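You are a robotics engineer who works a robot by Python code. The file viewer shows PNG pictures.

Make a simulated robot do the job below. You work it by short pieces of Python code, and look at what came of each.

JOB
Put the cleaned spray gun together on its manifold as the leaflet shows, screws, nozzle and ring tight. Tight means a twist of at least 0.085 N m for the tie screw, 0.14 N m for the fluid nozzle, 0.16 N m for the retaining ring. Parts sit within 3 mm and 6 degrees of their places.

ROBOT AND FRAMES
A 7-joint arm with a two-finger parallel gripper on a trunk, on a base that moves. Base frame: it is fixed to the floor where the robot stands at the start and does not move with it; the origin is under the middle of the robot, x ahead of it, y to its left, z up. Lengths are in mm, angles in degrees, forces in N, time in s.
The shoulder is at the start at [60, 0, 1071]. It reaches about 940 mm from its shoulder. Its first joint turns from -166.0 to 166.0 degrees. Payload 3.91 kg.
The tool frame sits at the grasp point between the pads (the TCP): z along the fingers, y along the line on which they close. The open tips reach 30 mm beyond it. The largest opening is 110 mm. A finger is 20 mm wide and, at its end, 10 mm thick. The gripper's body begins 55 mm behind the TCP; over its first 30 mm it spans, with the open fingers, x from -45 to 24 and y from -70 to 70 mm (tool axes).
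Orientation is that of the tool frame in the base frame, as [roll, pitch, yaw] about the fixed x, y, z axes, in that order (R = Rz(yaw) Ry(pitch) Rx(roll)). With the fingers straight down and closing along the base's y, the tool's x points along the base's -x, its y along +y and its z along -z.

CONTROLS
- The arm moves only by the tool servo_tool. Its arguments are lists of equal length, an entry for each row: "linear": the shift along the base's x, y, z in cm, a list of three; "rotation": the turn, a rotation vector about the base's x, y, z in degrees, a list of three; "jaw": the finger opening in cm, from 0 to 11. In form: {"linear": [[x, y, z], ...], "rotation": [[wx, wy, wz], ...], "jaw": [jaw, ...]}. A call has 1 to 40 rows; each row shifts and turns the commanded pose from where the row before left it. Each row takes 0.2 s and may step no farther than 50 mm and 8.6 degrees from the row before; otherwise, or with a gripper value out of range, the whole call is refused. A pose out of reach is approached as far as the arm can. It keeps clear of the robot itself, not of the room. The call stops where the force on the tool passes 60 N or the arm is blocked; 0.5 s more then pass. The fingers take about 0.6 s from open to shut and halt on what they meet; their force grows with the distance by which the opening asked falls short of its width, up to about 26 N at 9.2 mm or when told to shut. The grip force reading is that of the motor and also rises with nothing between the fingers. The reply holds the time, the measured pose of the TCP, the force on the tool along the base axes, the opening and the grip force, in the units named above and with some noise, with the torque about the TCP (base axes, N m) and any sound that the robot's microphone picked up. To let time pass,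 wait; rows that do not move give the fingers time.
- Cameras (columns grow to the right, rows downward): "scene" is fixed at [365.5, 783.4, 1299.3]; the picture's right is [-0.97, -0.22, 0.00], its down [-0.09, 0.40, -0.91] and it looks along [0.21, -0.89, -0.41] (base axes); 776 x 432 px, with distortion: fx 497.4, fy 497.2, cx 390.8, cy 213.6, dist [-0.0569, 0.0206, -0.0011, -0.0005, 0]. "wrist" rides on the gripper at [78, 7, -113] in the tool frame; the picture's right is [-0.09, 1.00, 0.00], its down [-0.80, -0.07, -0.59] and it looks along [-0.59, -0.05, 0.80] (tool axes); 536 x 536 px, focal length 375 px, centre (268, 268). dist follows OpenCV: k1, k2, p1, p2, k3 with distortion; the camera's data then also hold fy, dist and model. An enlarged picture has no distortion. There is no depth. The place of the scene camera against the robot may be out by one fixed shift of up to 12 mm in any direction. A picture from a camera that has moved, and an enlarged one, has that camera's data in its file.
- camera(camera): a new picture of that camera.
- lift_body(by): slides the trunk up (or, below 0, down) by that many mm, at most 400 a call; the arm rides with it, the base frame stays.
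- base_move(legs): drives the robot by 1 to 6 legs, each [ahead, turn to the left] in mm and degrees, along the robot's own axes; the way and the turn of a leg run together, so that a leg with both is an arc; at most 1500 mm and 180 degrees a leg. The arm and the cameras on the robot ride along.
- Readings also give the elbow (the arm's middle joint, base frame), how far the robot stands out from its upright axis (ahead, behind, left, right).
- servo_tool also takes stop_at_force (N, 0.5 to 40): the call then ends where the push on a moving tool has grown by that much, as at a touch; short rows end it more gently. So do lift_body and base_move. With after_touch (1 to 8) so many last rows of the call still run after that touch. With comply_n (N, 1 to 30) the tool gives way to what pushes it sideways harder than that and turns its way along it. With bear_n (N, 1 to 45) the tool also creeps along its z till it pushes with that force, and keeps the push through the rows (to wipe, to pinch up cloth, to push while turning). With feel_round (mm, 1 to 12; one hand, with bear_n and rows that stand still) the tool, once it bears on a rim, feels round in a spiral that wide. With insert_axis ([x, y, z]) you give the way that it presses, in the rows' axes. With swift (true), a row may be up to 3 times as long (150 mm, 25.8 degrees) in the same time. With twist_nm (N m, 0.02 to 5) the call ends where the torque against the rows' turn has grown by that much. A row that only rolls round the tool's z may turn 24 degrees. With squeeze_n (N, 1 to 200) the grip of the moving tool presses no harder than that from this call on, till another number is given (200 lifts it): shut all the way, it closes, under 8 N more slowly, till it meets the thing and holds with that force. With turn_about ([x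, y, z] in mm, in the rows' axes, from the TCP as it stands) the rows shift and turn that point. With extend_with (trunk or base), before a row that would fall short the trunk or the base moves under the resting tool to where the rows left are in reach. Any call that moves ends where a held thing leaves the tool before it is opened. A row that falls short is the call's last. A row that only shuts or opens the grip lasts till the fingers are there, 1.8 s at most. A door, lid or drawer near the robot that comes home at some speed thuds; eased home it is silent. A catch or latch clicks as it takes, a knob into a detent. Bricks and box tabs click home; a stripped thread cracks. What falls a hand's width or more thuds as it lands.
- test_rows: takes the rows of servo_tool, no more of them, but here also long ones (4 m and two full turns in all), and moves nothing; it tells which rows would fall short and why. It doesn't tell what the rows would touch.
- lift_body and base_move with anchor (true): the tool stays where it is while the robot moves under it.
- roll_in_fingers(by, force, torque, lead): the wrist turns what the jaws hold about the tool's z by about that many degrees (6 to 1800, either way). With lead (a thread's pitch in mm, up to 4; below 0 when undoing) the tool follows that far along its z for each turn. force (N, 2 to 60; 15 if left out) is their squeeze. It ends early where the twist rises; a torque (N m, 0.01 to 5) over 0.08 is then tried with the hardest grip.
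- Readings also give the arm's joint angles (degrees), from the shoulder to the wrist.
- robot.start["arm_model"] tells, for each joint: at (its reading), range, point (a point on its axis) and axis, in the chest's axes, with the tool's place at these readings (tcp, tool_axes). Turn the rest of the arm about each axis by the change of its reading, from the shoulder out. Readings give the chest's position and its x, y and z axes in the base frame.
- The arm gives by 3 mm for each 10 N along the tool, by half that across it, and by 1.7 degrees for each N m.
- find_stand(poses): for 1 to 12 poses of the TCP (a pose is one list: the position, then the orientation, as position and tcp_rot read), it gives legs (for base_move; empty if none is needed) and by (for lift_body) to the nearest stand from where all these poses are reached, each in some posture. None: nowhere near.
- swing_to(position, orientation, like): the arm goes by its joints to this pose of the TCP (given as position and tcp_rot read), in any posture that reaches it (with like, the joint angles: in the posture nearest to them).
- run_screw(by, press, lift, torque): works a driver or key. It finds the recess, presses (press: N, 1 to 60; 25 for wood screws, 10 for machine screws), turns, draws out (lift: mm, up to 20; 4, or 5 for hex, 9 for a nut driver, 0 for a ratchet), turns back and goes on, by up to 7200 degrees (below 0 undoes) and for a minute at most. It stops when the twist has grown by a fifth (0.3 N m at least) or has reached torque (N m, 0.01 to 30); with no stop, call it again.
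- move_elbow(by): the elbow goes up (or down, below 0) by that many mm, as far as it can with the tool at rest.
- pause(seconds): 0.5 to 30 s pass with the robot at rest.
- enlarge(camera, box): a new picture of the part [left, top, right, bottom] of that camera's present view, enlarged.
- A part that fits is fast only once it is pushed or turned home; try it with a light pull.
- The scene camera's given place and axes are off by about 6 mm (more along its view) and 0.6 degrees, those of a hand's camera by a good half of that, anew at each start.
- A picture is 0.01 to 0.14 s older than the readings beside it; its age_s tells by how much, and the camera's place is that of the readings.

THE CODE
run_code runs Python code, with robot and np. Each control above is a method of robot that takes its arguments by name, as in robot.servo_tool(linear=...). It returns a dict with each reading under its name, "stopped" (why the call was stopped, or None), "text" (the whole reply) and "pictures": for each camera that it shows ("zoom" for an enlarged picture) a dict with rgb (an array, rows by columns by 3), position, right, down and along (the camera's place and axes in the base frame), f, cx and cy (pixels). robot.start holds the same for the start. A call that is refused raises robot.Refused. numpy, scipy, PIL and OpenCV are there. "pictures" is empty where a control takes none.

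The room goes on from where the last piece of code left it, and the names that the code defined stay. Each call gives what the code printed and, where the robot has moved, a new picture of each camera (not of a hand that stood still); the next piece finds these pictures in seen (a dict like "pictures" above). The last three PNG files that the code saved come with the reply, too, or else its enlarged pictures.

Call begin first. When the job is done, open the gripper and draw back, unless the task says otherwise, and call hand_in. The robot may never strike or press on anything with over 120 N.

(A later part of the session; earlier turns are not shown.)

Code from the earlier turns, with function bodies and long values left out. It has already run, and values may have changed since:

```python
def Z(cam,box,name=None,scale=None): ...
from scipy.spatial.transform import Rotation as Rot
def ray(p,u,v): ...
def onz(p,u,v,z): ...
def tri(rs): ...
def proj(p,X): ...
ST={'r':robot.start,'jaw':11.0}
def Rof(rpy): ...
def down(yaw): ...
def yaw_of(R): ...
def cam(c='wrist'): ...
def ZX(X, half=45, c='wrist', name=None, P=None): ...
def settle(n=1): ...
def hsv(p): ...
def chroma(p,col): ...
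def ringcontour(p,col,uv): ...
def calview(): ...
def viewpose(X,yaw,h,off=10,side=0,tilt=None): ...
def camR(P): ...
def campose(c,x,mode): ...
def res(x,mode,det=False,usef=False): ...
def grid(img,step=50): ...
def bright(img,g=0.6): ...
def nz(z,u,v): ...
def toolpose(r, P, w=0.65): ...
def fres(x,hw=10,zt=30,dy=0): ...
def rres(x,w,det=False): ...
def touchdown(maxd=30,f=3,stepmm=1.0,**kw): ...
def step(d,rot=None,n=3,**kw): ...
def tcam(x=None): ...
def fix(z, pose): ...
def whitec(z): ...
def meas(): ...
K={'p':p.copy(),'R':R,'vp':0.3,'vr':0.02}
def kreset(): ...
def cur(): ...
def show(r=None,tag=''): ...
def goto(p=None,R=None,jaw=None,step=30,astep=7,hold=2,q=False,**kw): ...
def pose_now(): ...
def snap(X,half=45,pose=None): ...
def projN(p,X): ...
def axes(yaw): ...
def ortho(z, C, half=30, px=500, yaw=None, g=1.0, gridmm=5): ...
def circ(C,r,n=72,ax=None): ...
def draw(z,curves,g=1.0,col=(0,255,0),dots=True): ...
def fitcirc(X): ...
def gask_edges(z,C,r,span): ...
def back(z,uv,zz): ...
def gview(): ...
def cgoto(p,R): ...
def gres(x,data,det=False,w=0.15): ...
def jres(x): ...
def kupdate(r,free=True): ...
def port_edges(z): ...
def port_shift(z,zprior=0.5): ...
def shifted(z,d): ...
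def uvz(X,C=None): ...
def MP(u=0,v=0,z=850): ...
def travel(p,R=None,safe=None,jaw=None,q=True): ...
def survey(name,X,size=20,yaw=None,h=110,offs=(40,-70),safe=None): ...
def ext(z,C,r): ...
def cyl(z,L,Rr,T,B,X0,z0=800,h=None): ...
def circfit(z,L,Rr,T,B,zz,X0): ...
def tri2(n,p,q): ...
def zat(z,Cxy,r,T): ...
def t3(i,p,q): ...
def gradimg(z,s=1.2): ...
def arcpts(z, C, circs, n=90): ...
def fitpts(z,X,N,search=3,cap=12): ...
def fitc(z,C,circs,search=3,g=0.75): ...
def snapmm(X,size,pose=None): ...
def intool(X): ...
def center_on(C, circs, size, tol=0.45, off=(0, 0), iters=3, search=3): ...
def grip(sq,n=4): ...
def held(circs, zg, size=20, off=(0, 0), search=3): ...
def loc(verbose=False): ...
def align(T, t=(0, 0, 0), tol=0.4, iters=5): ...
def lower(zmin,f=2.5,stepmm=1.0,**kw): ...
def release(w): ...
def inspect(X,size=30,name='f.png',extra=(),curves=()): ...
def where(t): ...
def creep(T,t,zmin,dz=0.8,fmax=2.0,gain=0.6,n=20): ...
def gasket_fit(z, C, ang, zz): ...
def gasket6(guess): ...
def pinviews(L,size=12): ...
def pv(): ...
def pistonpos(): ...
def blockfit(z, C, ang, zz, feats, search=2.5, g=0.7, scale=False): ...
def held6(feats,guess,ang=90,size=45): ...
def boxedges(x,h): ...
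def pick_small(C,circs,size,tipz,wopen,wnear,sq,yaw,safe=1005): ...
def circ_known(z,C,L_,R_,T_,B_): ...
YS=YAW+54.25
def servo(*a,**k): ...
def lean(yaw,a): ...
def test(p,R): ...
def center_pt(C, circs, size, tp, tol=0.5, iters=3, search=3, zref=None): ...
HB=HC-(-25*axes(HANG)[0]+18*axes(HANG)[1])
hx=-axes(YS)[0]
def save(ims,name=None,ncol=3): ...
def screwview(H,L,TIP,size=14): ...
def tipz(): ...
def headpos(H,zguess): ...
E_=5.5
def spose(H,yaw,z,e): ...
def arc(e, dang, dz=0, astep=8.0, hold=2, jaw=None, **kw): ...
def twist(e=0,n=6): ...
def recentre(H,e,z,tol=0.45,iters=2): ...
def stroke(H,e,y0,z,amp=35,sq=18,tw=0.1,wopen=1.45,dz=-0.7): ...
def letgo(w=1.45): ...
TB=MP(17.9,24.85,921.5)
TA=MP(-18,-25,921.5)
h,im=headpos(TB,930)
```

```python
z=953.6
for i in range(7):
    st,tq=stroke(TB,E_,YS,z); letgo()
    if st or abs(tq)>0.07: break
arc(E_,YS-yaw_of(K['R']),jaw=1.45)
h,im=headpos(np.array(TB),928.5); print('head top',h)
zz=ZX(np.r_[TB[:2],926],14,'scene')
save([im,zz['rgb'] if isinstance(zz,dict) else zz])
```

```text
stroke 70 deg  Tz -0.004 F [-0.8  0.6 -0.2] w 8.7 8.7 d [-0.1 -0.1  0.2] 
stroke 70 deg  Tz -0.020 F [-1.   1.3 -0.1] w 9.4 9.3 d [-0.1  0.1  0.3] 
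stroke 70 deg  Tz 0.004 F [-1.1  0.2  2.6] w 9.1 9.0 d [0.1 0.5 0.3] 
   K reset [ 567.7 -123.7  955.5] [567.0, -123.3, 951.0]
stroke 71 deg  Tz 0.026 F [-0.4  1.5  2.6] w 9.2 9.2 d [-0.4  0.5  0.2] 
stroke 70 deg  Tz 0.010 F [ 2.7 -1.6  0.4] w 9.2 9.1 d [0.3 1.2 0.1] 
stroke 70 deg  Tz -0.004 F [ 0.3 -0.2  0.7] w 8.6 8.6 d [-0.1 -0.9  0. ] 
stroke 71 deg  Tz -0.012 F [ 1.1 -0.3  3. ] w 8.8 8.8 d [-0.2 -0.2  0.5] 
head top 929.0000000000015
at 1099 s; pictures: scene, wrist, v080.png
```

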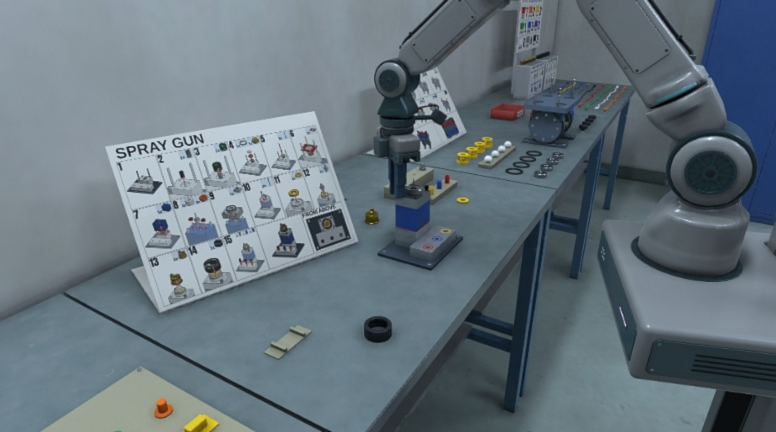

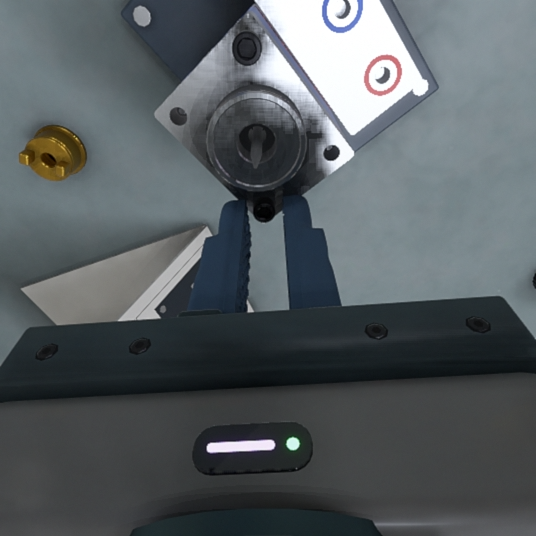

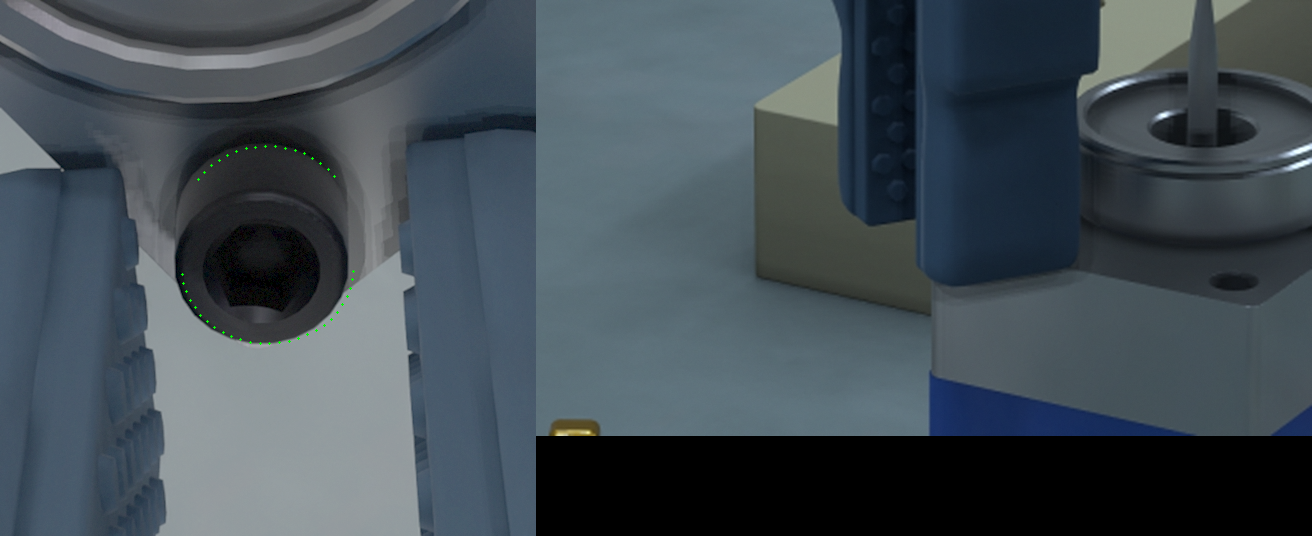

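```python
z=953.6
for i in range(7):
    st,tq=stroke(TB,E_,YS,z); 
    if st or abs(tq)>0.07: 
        print('avg',twist(E_,20)); letgo(); break
    letgo()
arc(E_,YS-yaw_of(K['R']),jaw=1.45)
h,im=headpos(np.array(TB),928.5); print('head top',h)
zz=ZX(np.r_[TB[:2],926],14,'scene')
save([im,zz['rgb'] if isinstance(zz,dict) else zz])
```

```text
stroke 70 deg  Tz -0.006 F [3.  0.5 3.1] w 9.1 9.0 d [-0.3  0.   0.9] 
stroke 70 deg  Tz -0.011 F [-1.1  1.1  0.5] w 8.9 8.8 d [-0.4 -1.   0.1] 
stroke 70 deg  Tz 0.003 F [0.6 0.6 2.8] w 9.1 9.1 d [0.  0.4 0.3] 
stroke 70 deg  Tz 0.007 F [ 3.7 -0.4  2.9] w 8.8 8.8 d [-0.9  0.5  0.6] 
stroke 70 deg  Tz -0.004 F [ 3.7 -0.5  3. ] w 7.9 7.8 d [ 0.2 -0.1 -0.1] 
stroke 70 deg  Tz 0.003 F [ 0.8 -1.7  3.2] w 8.2 8.1 d [ 0.6 -0.1 -0.1] 
stroke 70 deg  Tz 0.020 F [ 1.  -1.8  3.4] w 8.6 9.2 d [-0.3 -0.6  0.6] 
head top 927.5000000000011
at 1160 s; pictures: scene, wrist, v081.png
```

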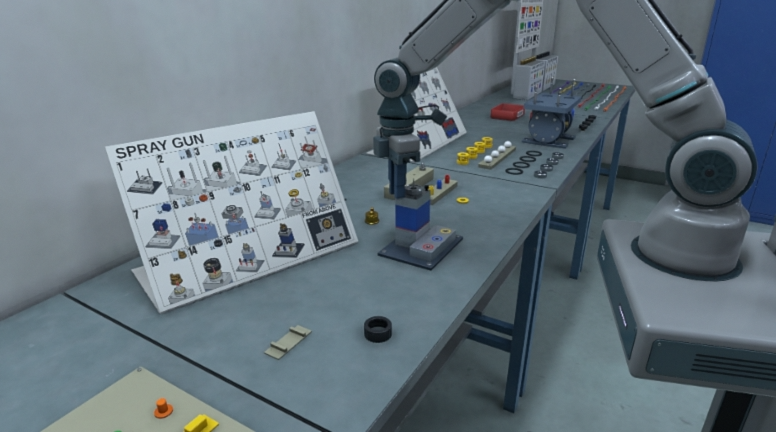

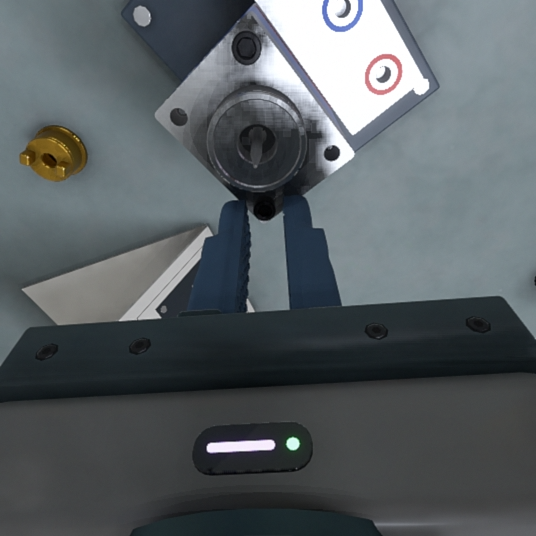

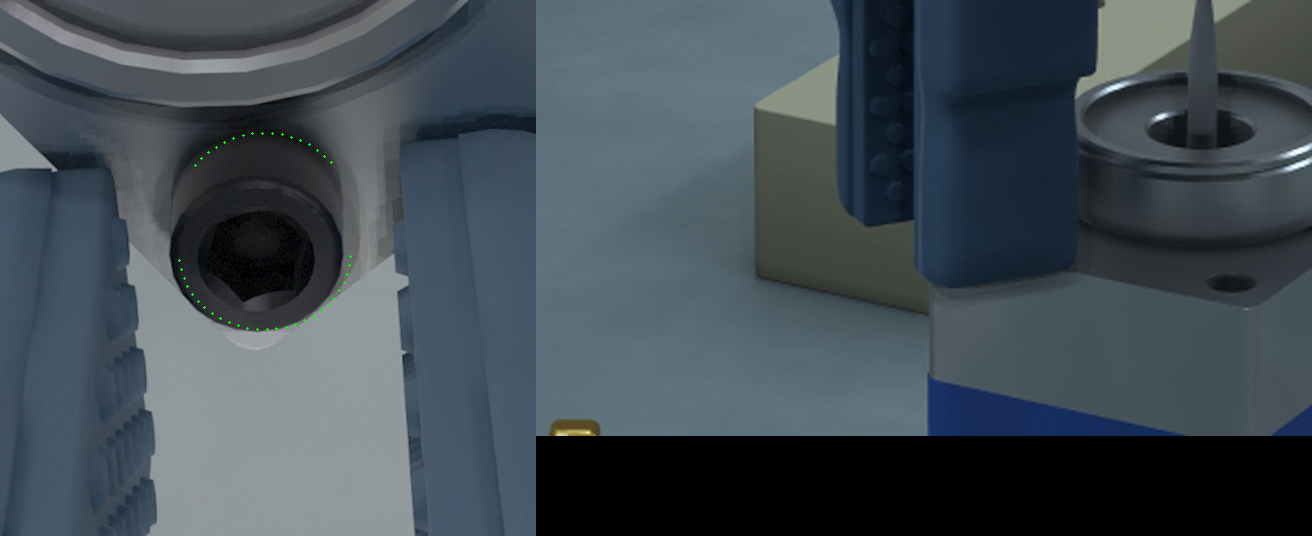

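```python
z=953.4
for i in range(5):
    st,tq=stroke(TB,E_,YS,z,dz=-0.3)
    t2,F=twist(E_,10); print('   avg',round(t2,3),F.round(1))
    letgo()
    if st or abs(t2)>0.04: break
arc(E_,YS-yaw_of(K['R']),jaw=1.45)
h,im=headpos(np.array(TB),928.5); print('head top',h)
zz=ZX(np.r_[TB[:2],926],14,'scene')
save([im,zz['rgb'] if isinstance(zz,dict) else zz])
```

```text
stroke 70 deg  Tz -0.037 F [-0.  -1.8  0.4] w 8.2 8.8 d [-0.1 -0.5  0.8] 
   avg -0.011 [-0.1 -2.4  0.1]
stroke 70 deg  Tz -0.018 F [ 1.1 -1.5  0.5] w 8.8 8.7 d [ 0.6 -0.1 -0. ] 
   avg 0.001 [ 0.5 -2.   0.4]
stroke 70 deg  Tz -0.036 F [ 0.  -0.2  0.2] w 8.7 8.9 d [ 0.2 -0.3 -0.7] 
   avg -0.005 [-0.3  0.4 -0.1]
stroke 70 deg  Tz 0.013 F [-0.2 -0.8  0.3] w 9.3 9.4 d [-0.3  0.2 -0.8] 
   avg -0.003 [ 0.1 -0.5  0.2]
stroke 70 deg  Tz 0.004 F [ 0.  -0.6 -0.1] w 9.3 9.3 d [-0.6  0.5  0.4] 
   avg 0.022 [-0.3 -0.4  0.6]
head top 927.4000000000011
at 1222 s; pictures: scene, wrist, v082.png
```

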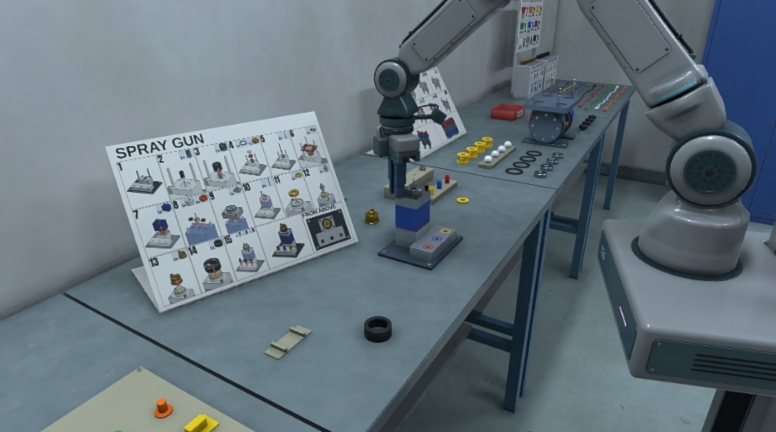

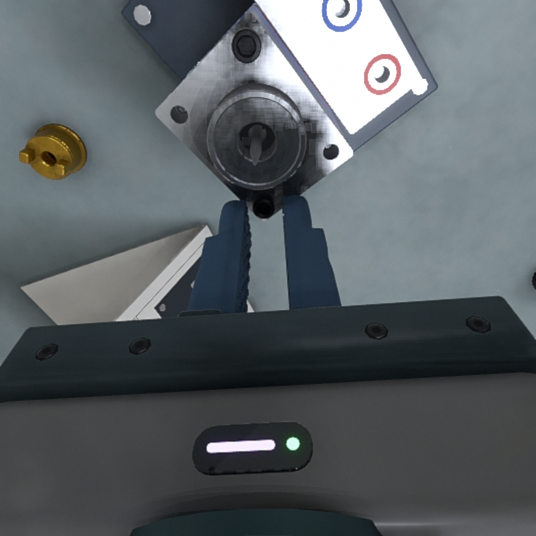

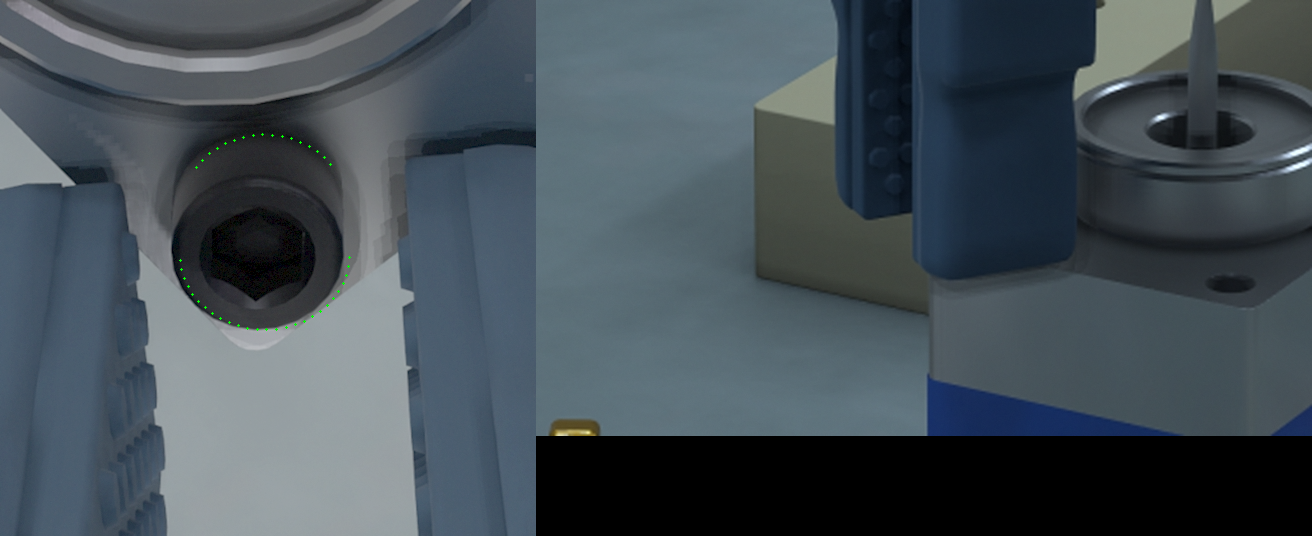

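```python
ims=[]
def hexview(H,z=927.4,size=8):
    L=loc(); zz=snapmm(np.r_[H[:2],z],size,L); return zz
z0=hexview(np.array(TB)); ims.append(bright(z0['rgb']) if True else z0['rgb'])
arc(E_,YS+15-yaw_of(K['R']),jaw=1.45)
print(recentre(TB,E_,953.2))
servo([[0,0,0]]*3,jaw=0,squeeze_n=18); print('w',ST['r']['width'],ST['r'].get('grip_force'))
print('t0',twist(E_,12))
for i in range(6):
    r=arc(E_,-5,0,hold=0,jaw=0); print(np.round(r['ft_torque'],3),np.round(r['force'],1),round(yaw_of(Rof(r['tcp_rot'])),1),r['width'])
print('t1',twist(E_,12))
letgo()
arc(E_,YS-yaw_of(K['R']),jaw=1.45)
z1=hexview(np.array(TB)); ims.append(bright(z1['rgb']))
save(ims)
print(ST['r']['text'])
```

```text
[-0.029  0.516  0.315]
w 8.9 None
t0 (np.float64(-0.006420441086615979), array([ 0.025, -0.142,  0.383]))
[ 0.01 -0.02  0.04] [ 1.6 -0.4  0.2] 46.8 9.0
[-0.01  0.02  0.  ] [ 1.4 -1.4  0.4] 42.0 8.8
[-0.02 -0.04  0.05] [ 0.5 -1.8  0.3] 37.0 8.6
[ 0.   -0.06  0.06] [1.2 0.  0.1] 31.9 8.4
[-0.04 -0.02  0.  ] [ 1.  -1.1  0.1] 27.2 8.5
[-0.05 -0.02  0.11] [-0.1 -1.4  0.5] 22.1 8.5
t1 (np.float64(0.026305599179958474), array([ 0.467, -1.517,  0.733]))
clock: 1236.5
position: [569.9, -125.7, 951.5]
tcp_rot: [-179.8, 0.2, -143.0]
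force: [-0.4, 0.4, 0.3]
mean force: [0.08, -0.16, 0.09]
ft_torque: [-0.01, 0.0, 0.01]
width: 14.8
gripper_force: 0.1
joint angles: [18.0, 33.8, 5.6, 98.9, -4.1, 47.3, -47.5]
elbow: [289.7, -70.9, 1367.4]
joints allow a turn about the tool's z of: [270.0, -170.0]
trunk travel left (down, up): [-517.0, 93.0]
robot x, y, heading: [-3.2, 1.8, -0.1]
stands out: [624.0, 250.0, 258.0, 258.0]
chest position: [-0.1, -0.2, 1071.8]
chest axes: [[1.0, 0.0, 0.0], [0.0, 1.0, -0.0001], [0.0, 0.0001, 1.0]]
at 1237 s; pictures: scene, wrist, v083.png
```

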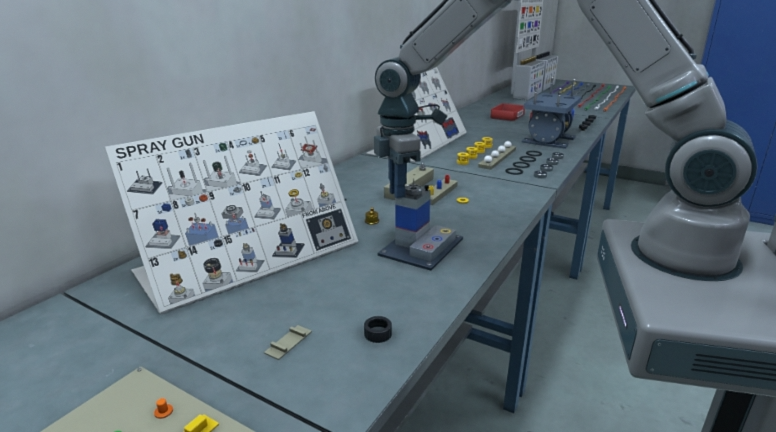

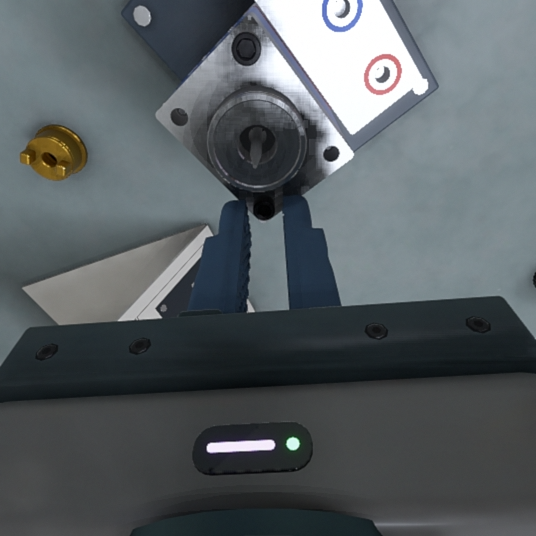

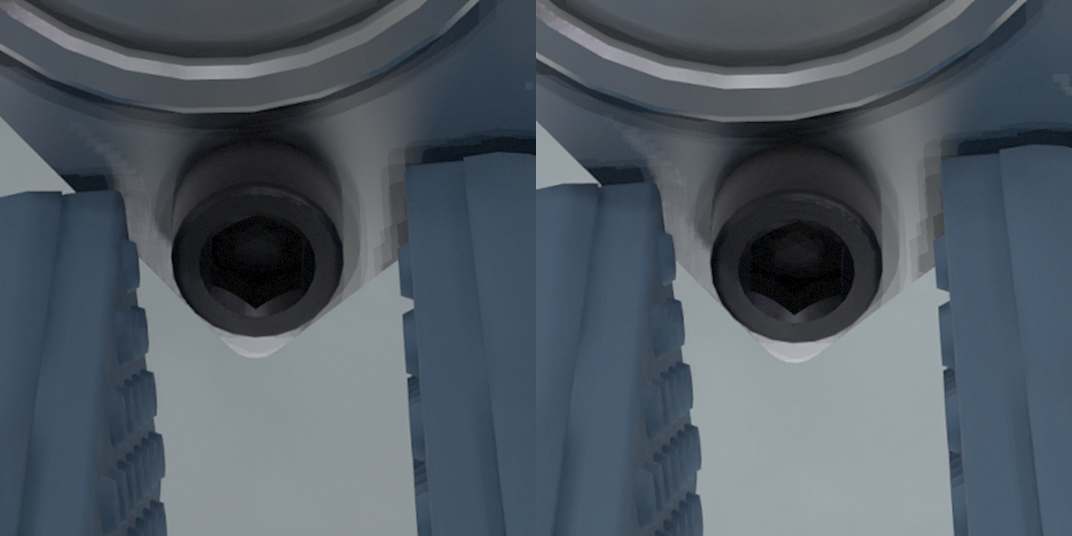

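```python
def tzc(r,e):
    T=np.array(r['ft_torque']);F=np.array(r['force']); rr=Rof(r['tcp_rot']).apply([e,0,0])/1000
    return T[2]-(rr[0]*F[1]-rr[1]*F[0])
ims=[]
arc(E_,YS+20-yaw_of(K['R']),jaw=1.45)
print(recentre(TB,E_,952.8))
servo([[0,0,0]]*4,jaw=0,squeeze_n=200); print('w',ST['r']['width'],ST['r'].get('gripper_force'))
print('t0',twist(E_,12))
tt=[]
for i in range(16):
    r=arc(E_,-2.5,0,hold=0,jaw=0); tt.append(tzc(r,E_)); print(round(tt[-1],3),np.round(r['force'],1),round(yaw_of(Rof(r['tcp_rot'])),1),r['width'],r['gripper_force'])
print('mean',np.mean(tt[3:]))
print('t1',twist(E_,12))
letgo()
arc(E_,YS-yaw_of(K['R']),jaw=1.45)
z1=hexview(np.array(TB)); ims.append(bright(z1['rgb']))
za=robot.enlarge(camera='scene',box=[245,175,295,225])['pictures']['zoom']['rgb']
zb=ZX(np.array([790,-345,805.]),70,'scene')
save([ims[0],za]); save([zb['rgb'] if isinstance(zb,dict) else zb])
```

```text
[ 0.018  0.783 -0.555]
w 8.9 26.0
t0 (np.float64(0.002273203419849615), array([ 1.492, -2.233,  0.892]))
0.054 [ 2.4 -1.8  0.6] 54.6 8.9 26.4
-0.026 [ 1.4 -2.9 -0.5] 52.2 8.9 25.7
-0.014 [ 3.7 -2.3  0.4] 49.9 8.8 25.7
0.005 [ 2.7 -1.2  0.9] 47.1 8.8 26.0
-0.011 [2.9 0.  0.4] 44.8 8.8 26.0
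0.038 [ 3.  -0.3 -0.2] 42.4 8.8 25.8
0.016 [ 0.2 -0.8  1. ] 39.5 8.6 26.0
0.016 [-0.2 -1.1  0.1] 37.2 8.4 27.0
0.06 [ 0.7 -1.7  0.4] 34.7 8.4 26.2
0.065 [ 2.5 -1.7 -0.3] 32.3 8.3 26.0
0.094 [ 0.6 -1.   0.2] 29.7 8.3 26.0
0.045 [ 0.8 -0.7  0.6] 27.1 8.3 26.2
0.091 [-1.  -0.2 -0.2] 24.8 8.3 26.2
0.076 [ 0.1 -0.7 -0.4] 22.2 8.4 25.7
0.107 [ 1.1 -2.1  1. ] 19.8 8.4 25.9
0.049 [ 1.8 -3.4  0.2] 17.1 8.4 26.0
mean 0.049973762321240574
t1 (np.float64(0.02952620472427556), array([ 1.225, -2.567,  0.342]))
at 1257 s; pictures: scene, wrist, v084.png, v085.png
```

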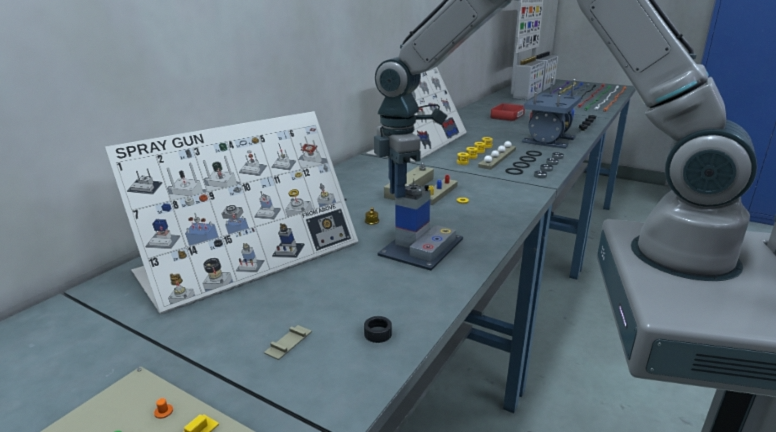

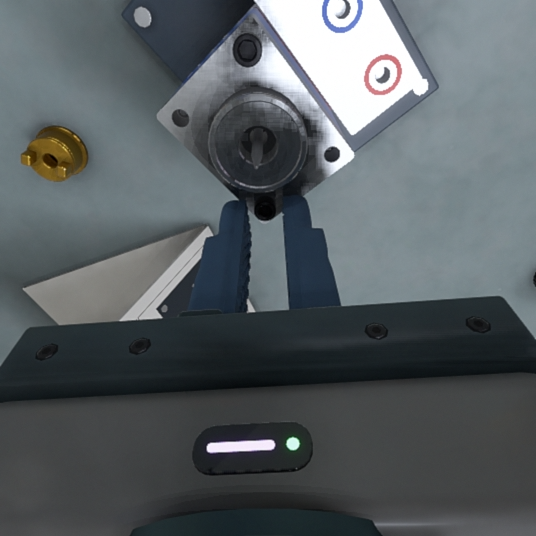

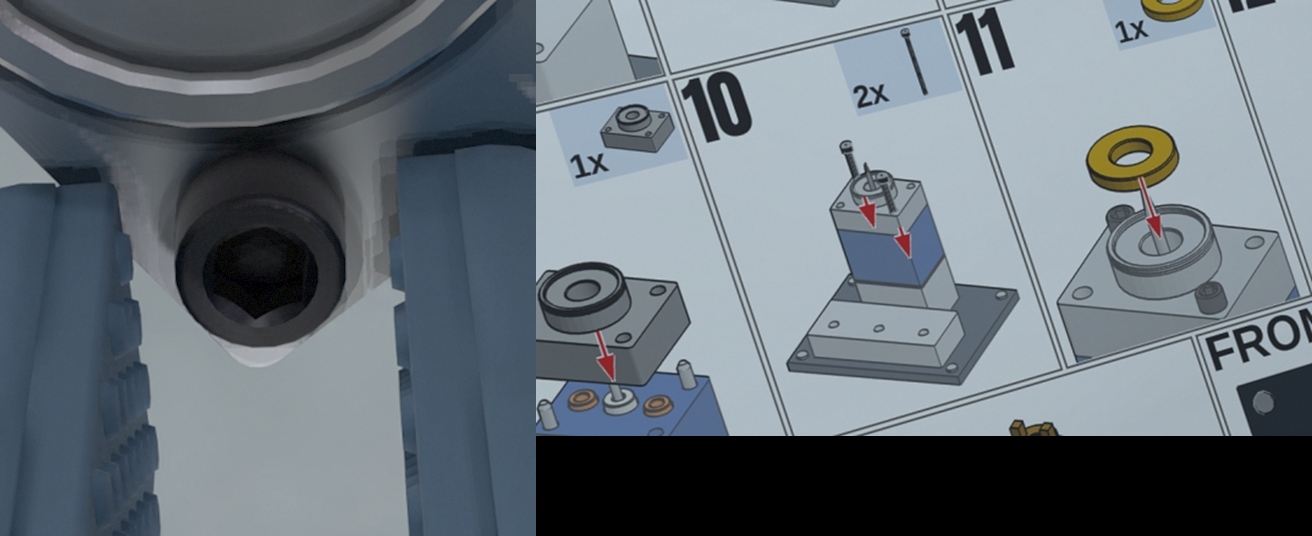

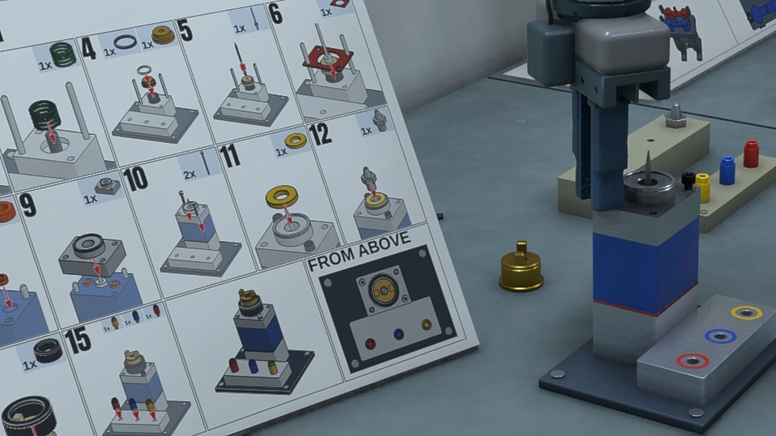

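```python
import cv2
def topview(H,z,half=6,res=40,L=None):
    # rectified view of plane z, in base axes (x right, y up)
    L=loc() if L is None else L
    zz=snapmm(np.r_[H[:2],z],half*1.4,L)
    n=int(2*half*res); g=(np.arange(n)-n/2+0.5)/res
    X=np.stack([H[0]+g[None,:]+0*g[:,None],H[1]-g[:,None]+0*g[None,:],np.full((n,n),z)],-1).reshape(-1,3)
    u=projN(zz,X).reshape(n,n,2).astype(np.float32)
    return cv2.remap(np.ascontiguousarray(zz['rgb']),u[...,0],u[...,1],cv2.INTER_CUBIC)
def gam(im,g=0.5,k=1.0): return (np.clip(im/255.*k,0,1)**g*255).astype(np.uint8)
v0=topview(np.array(TB),927.3)
def tighten(H,e,y0,z,amp,ds=5,wopen=1.45,maxT=0.16,pr=True):
    arc(e,y0+amp-yaw_of(K['R']),jaw=wopen)
    d=recentre(H,e,z,iters=3)
    servo([[0,0,0]]*4,jaw=0,squeeze_n=200); w0=ST['r']['width']
    tt=[];ww=[];FF=[]
    for i in range(int(round(2*amp/ds))):
        r=arc(e,-ds,0,hold=0,jaw=0); tt.append(tzc(r,e)); ww.append(r['width']); FF.append(r['force'])
        if len(tt)>=3 and np.mean(tt[-3:])>maxT: print('maxT'); break
    if pr: print('d',d.round(1),'w0',w0,'\n T',np.round(tt,3),'\n w',ww,'\n Fmax',np.abs(FF).max(0))
    t1,F=twist(e,8); print(' rest',round(t1,3),F.round(1))
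    letgo(wopen)
    return tt
# move to e=2
arc(E_,YS-yaw_of(K['R']),jaw=1.45)
step(K['R'].apply([3.5,0,0]),n=3)
print(recentre(TB,2.0,952.6))
tt=tighten(TB,2.0,YS,952.6,20,ds=5)
arc(2.0,YS-yaw_of(K['R']),jaw=1.45)
v1=topview(np.array(TB),927.3)
save([gam(v0),gam(v1)])
```

```text
[-0.052 -0.743 -0.107]
d [0.8 0.3 0.5] w0 8.9 
 T [ 0.08   0.061 -0.001  0.042  0.038  0.069  0.06   0.079] 
 w [8.9, 8.9, 8.8, 9.0, 8.6, 8.5, 8.5, 8.6] 
 Fmax [0.9 1.  1.1]
 rest 0.022 [ 0.6 -0.1 -0.1]
at 1272 s; pictures: scene, wrist, v086.png
```

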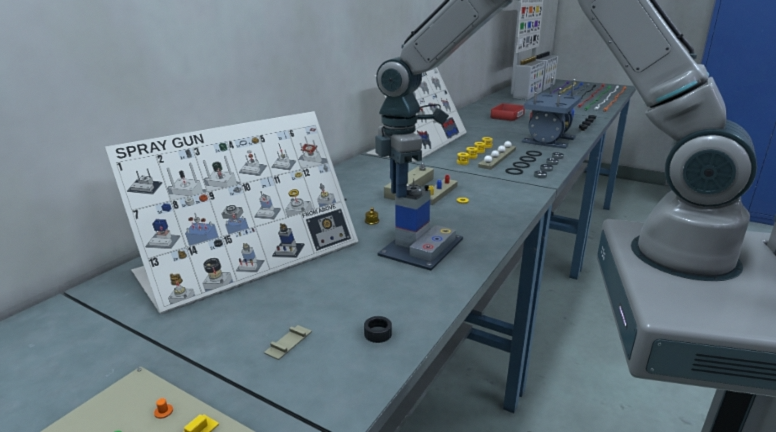

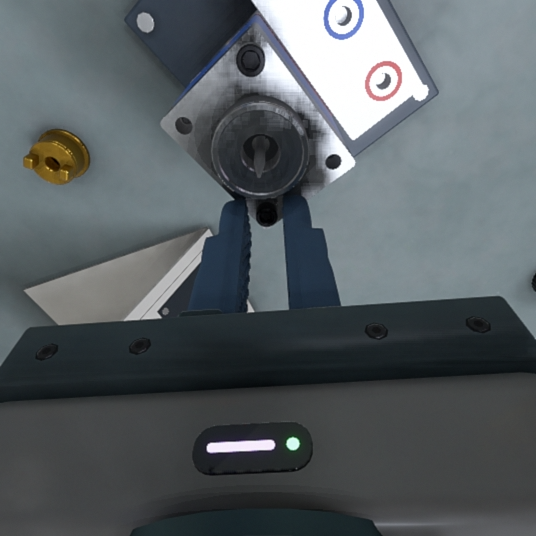

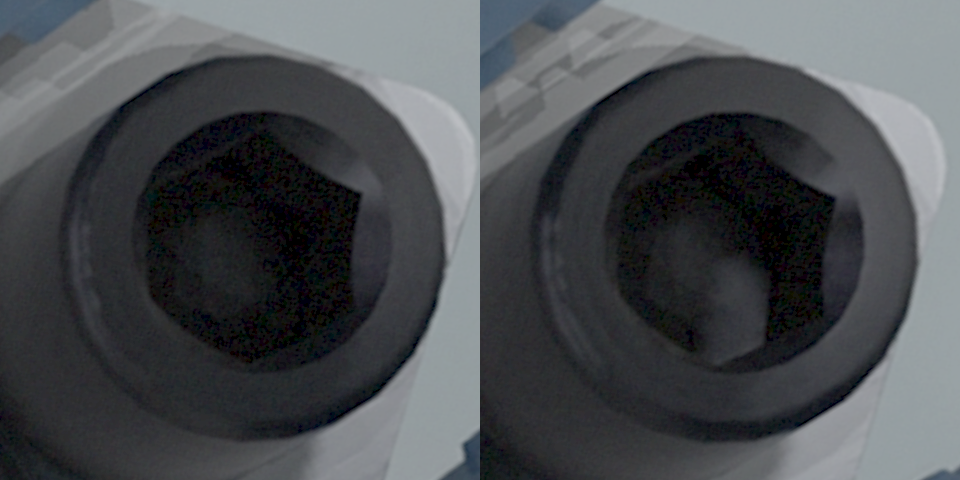

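```python
p,R=cur()
goto([p[0],p[1],1005],R,jaw=1.45,q=True)
pA,RA=spose(TA,YS,1005,-E_)
goto(pA,RA,jaw=1.45,q=True); settle()
print(recentre(TA,-E_,1005,iters=1))
goto(spose(TA,YS,975,-E_)[0],RA,jaw=1.45,q=True); settle()
print(recentre(TA,-E_,975,iters=3))
L=loc(); z=snapmm(np.r_[TA[:2],932],22,L)
v=topview(np.array(TA),932.3,half=8,res=30)
zz=ZX(np.r_[TA[:2],935],20,'scene')
save([z['rgb'],gam(v),zz['rgb'] if isinstance(zz,dict) else zz])
```

```text
[ 0.599  0.855 -0.63 ]
[-0.33  -0.189  0.078]
at 1278 s; pictures: scene, wrist, v087.png
```

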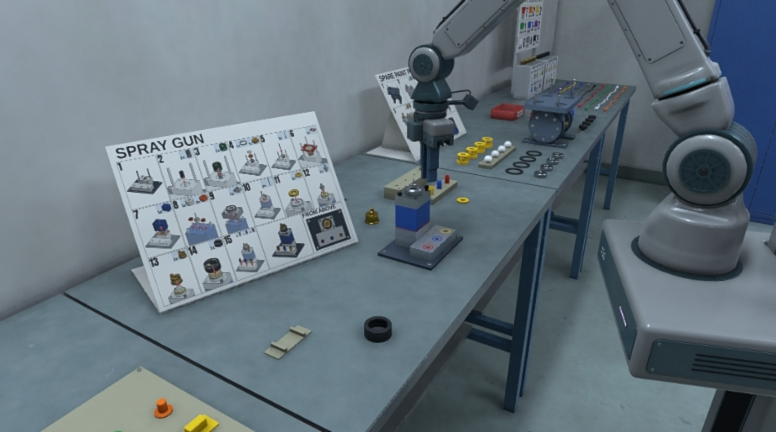

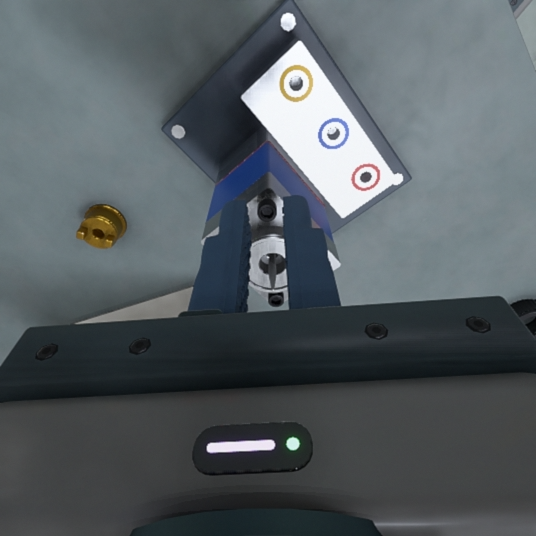

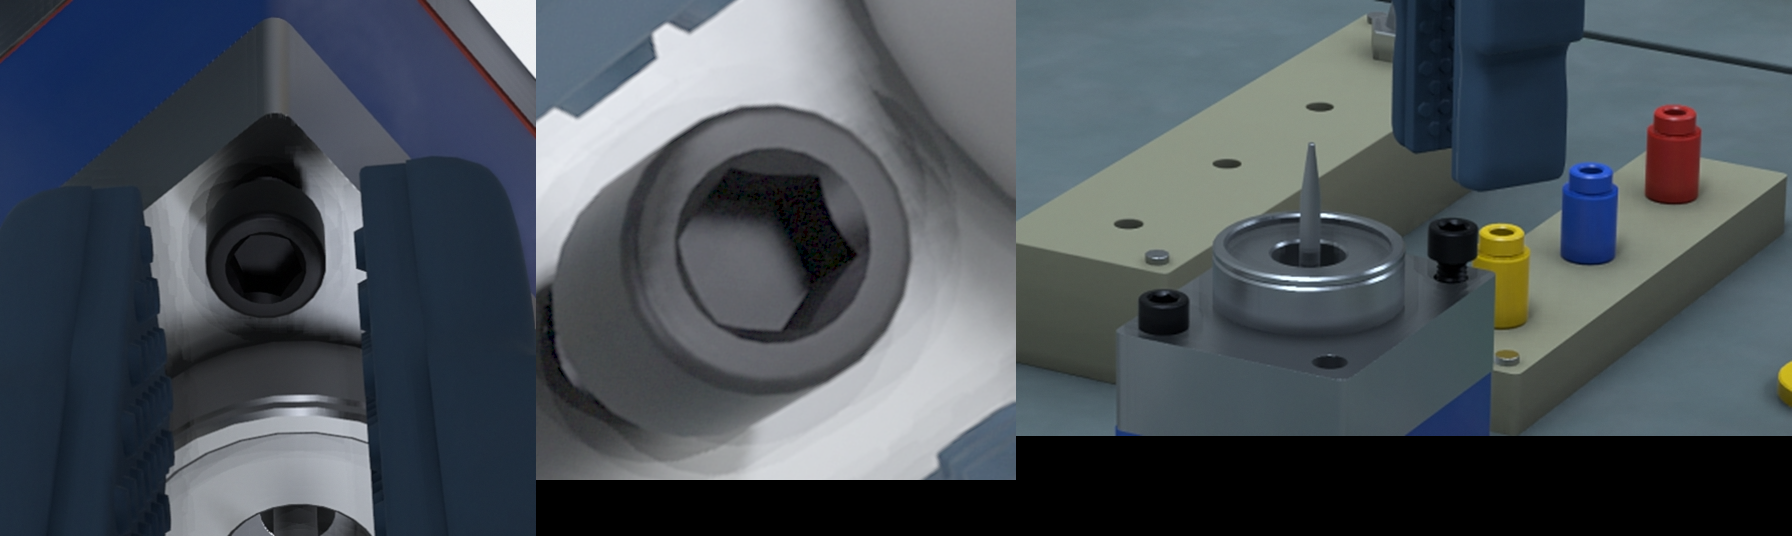

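```python
r=goto(spose(TA,YS,956,-E_)[0],RA,jaw=1.45,step=4,stop_at_force=4); settle()
print(recentre(TA,-E_,955.5,iters=3))
if not r['stopped']:
    for i in range(10):
        st,tq=stroke(TA,-E_,YS,max(953.6,955.5-0.2*i)); letgo()
        if st or abs(tq)>0.08: break
    arc(-E_,YS-yaw_of(K['R']),jaw=1.45)
    h,im=headpos(np.array(TA),930); print('head top',h)
    zz=ZX(np.r_[TA[:2],928],14,'scene')
    save([im,zz['rgb'] if isinstance(zz,dict) else zz])
```

```text
t 1279.2 p [515.3, -170.8, 955.2] K [ 513.4 -169.5  956. ] yaw 37.1 tilt(-0.3,0.0) F [-0.18, 0.59, -0.24] T [0.0, 0.0, -0.01] w 14.6 g 0.0 
[ 0.279 -0.563  0.466]
stroke 70 deg  Tz 0.004 F [ 0.4 -0.8  2.6] w 8.6 8.5 d [ 0.6 -0.1 -0.5] 
stroke 70 deg  Tz -0.019 F [2.5 0.4 3. ] w 9.3 9.2 d [ 0.2 -0.1  0.3] 
stroke 70 deg  Tz -0.006 F [ 0.5 -1.2 -0.2] w 9.3 9.2 d [ 0.5 -0.3  0.9] 
stroke 70 deg  Tz 0.008 F [-0.4 -2.3  2.6] w 9.3 9.3 d [-0.2  0.1 -0.1] 
stroke 70 deg  Tz 0.015 F [ 0.4 -3.2  0.1] w 9.0 8.9 d [-0.3 -0.  -0.1] 
stroke 70 deg  Tz -0.014 F [-2.7  1.   0.2] w 8.8 8.8 d [ 0.8 -0.6  0.5] 
stroke 70 deg  Tz -0.016 F [-0.6  1.5  2.4] w 8.7 8.7 d [-0.5  0.4  0. ] 
stroke 70 deg  Tz -0.011 F [-1.   0.5  2.9] w 9.2 9.1 d [-0.1  0.2  0.4] 
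stroke 70 deg  Tz -0.011 F [ 3.2 -1.1  0.1] w 9.3 9.3 d [ 0.2 -0.3  0.2] 
stroke 70 deg  Tz -0.001 F [ 3.5 -1.1  0.7] w 8.9 8.9 d [ 0.  -0.6 -0. ] 
head top 930.8000000000015
at 1363 s; pictures: scene, wrist, v088.png
```

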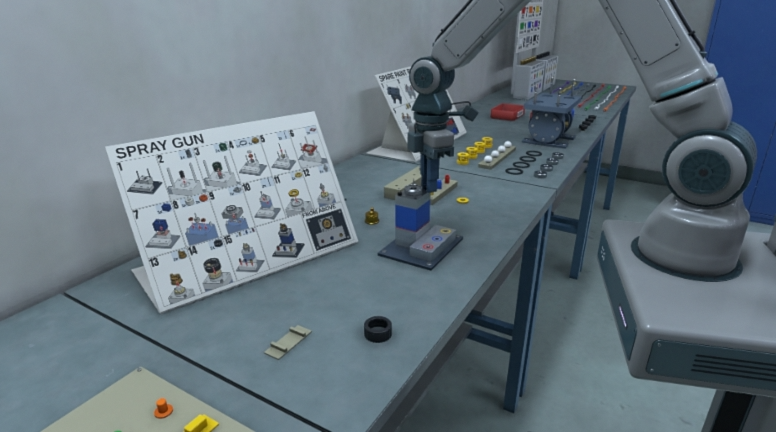

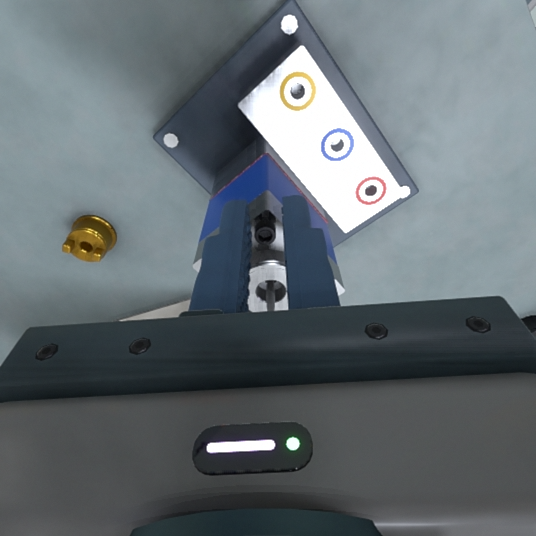

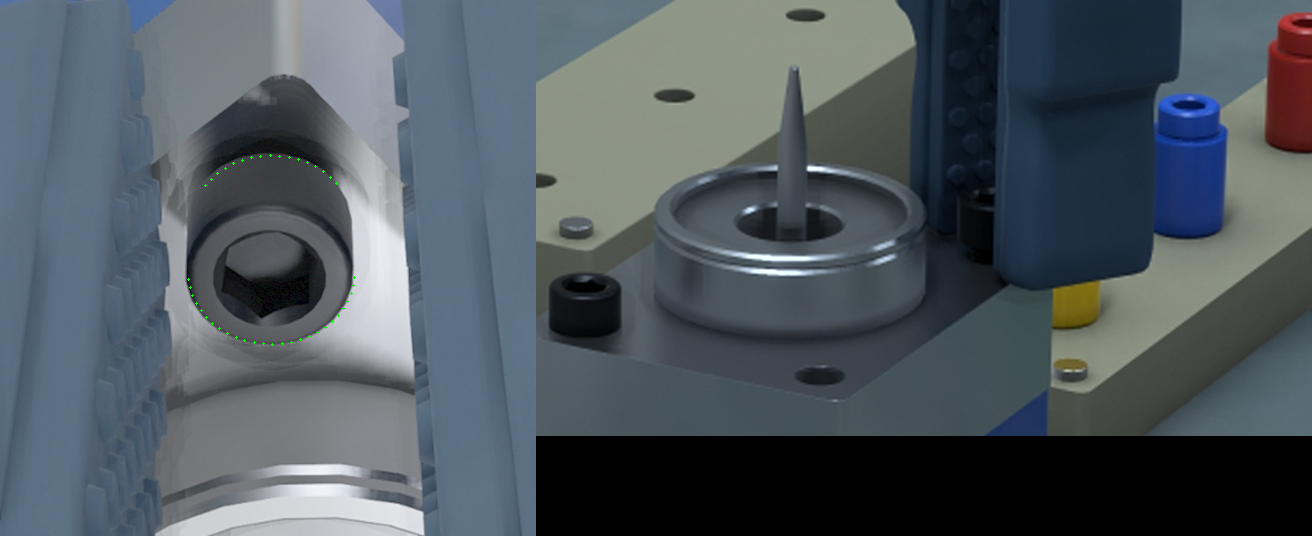

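```python
for j in range(2):
    for i in range(9):
        st,tq=stroke(TA,-E_,YS,953.6,dz=-0.4); letgo()
        if st or abs(tq)>0.08: break
    arc(-E_,YS-yaw_of(K['R']),jaw=1.45)
    h,im=headpos(np.array(TA),929); print('head top',h)
    if st: break
zz=ZX(np.r_[TA[:2],928],14,'scene')
save([im,zz['rgb'] if isinstance(zz,dict) else zz])
```

```text
stroke 70 deg  Tz 0.012 F [-3.1  0.4  0.2] w 8.9 8.9 d [ 1.2 -0.6 -0.2] 
stroke 70 deg  Tz -0.008 F [-0.7  0.1  0.1] w 8.6 8.6 d [-0.4 -0.1  0.1] 
stroke 70 deg  Tz -0.009 F [ 3.2  0.  -0.2] w 8.7 8.7 d [ 0.2 -0.4  0.6] 
stroke 70 deg  Tz -0.015 F [ 3.4 -0.2  0.8] w 8.9 8.9 d [-0.3 -0.4  0.4] 
stroke 70 deg  Tz -0.021 F [ 0.1 -1.6  0.8] w 9.1 9.1 d [ 0.4 -0.5 -0.7] 
stroke 70 deg  Tz 0.022 F [ 2.8 -2.6  0.2] w 9.3 9.3 d [ 0.3  0.  -0. ] 
stroke 70 deg  Tz -0.009 F [-0.  -2.5  0.2] w 8.9 8.9 d [-0.  -0.3 -0.2] 
stroke 70 deg  Tz 0.002 F [ 3.5 -1.2 -0.2] w 8.5 8.5 d [0.1 0.  0.4] 
stroke 70 deg  Tz 0.015 F [ 0.8 -2.3 -0.3] w 8.8 8.8 d [ 0.4 -0.2 -0.5] 
head top 928.3000000000012
stroke 70 deg  Tz -0.008 F [ 3.2 -0.2  0.2] w 8.7 8.7 d [ 0.5 -0.2  0.7] 
stroke 70 deg  Tz -0.006 F [ 2.5 -2.4  0.2] w 9.3 9.2 d [-0.2 -0.2 -0. ] 
stroke 70 deg  Tz 0.007 F [-0.9 -0.3  0.1] w 9.4 9.4 d [0.1 0.1 0. ] 
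stroke 70 deg  Tz -0.003 F [-2.7 -1.9 -0.5] w 9.0 9.0 d [-0.1  0.5  0.5] 
stroke 70 deg  Tz 0.003 F [-2.4 -1.6  0. ] w 8.9 8.9 d [-0.4  0.6 -0.4] 
stroke 70 deg  Tz -0.008 F [ 0.2 -1.2  0.1] w 7.9 7.9 d [ 0.3 -0.4 -0.6] 
   K reset [ 516.5 -171.   949.9] [517.6, -170.9, 954.4]
stroke 70 deg  Tz 0.045 F [ 2.5 -2.2 -0. ] w 8.7 8.9 d [0.3 0.  0.4] 
stroke 70 deg  Tz -0.014 F [-0.8  0.6  0. ] w 8.1 8.9 d [0.2 0.2 0.1] 
stroke 70 deg  Tz 0.028 F [ 0.1 -0.2  0.6] w 8.5 9.5 d [ 0.3 -0.2  0.2] 
head top 925.9000000000007
at 1511 s; pictures: scene, wrist, v089.png
```

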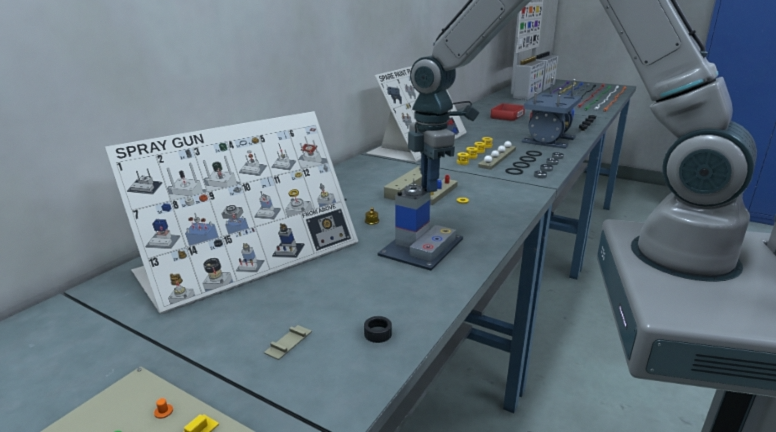

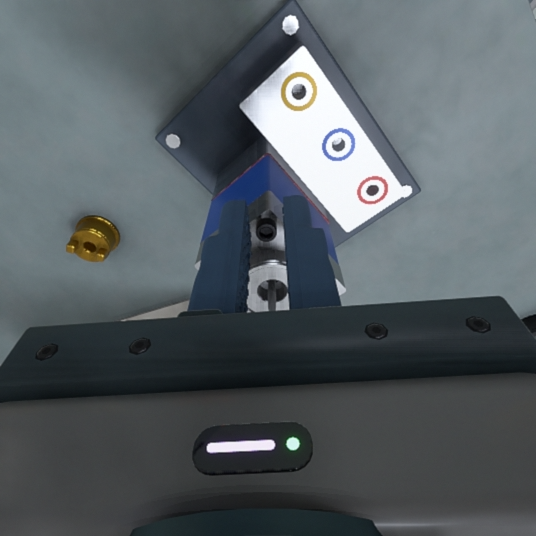

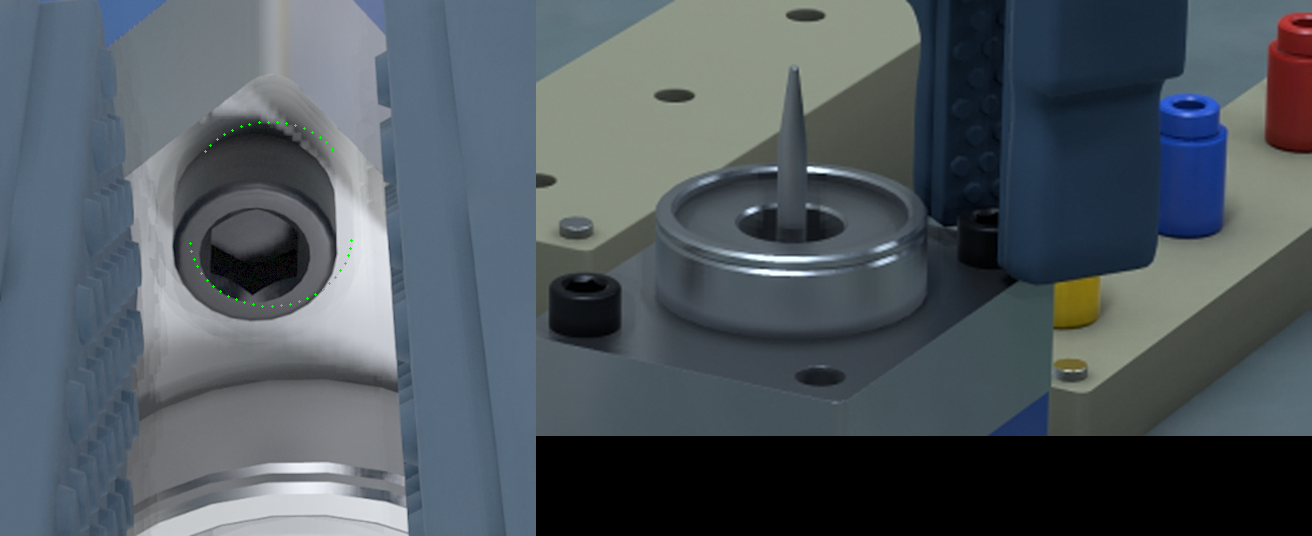

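```python
v0=topview(np.array(TA),927.3)
tt=tighten(TA,-E_,YS,953.0,30,ds=5)
arc(-E_,YS-yaw_of(K['R']),jaw=1.45)
v1=topview(np.array(TA),927.3)
p,R=cur(); goto([p[0],p[1],1010],R,jaw=1.45,q=True)
save([gam(v0),gam(v1)])
```

```text
d [ 0.  -0.3  0.4] w0 8.9 
 T [ 0.056  0.079  0.01   0.002  0.058 -0.049  0.007  0.103  0.089  0.141  0.124  0.099] 
 w [9.0, 9.2, 9.1, 9.1, 8.8, 8.3, 7.9, 8.1, 8.1, 8.1, 8.1, 8.1] 
 Fmax [3.7 2.6 1.4]
 rest 0.057 [ 3.  -1.6  0. ]
at 1526 s; pictures: scene, wrist, v090.png
```

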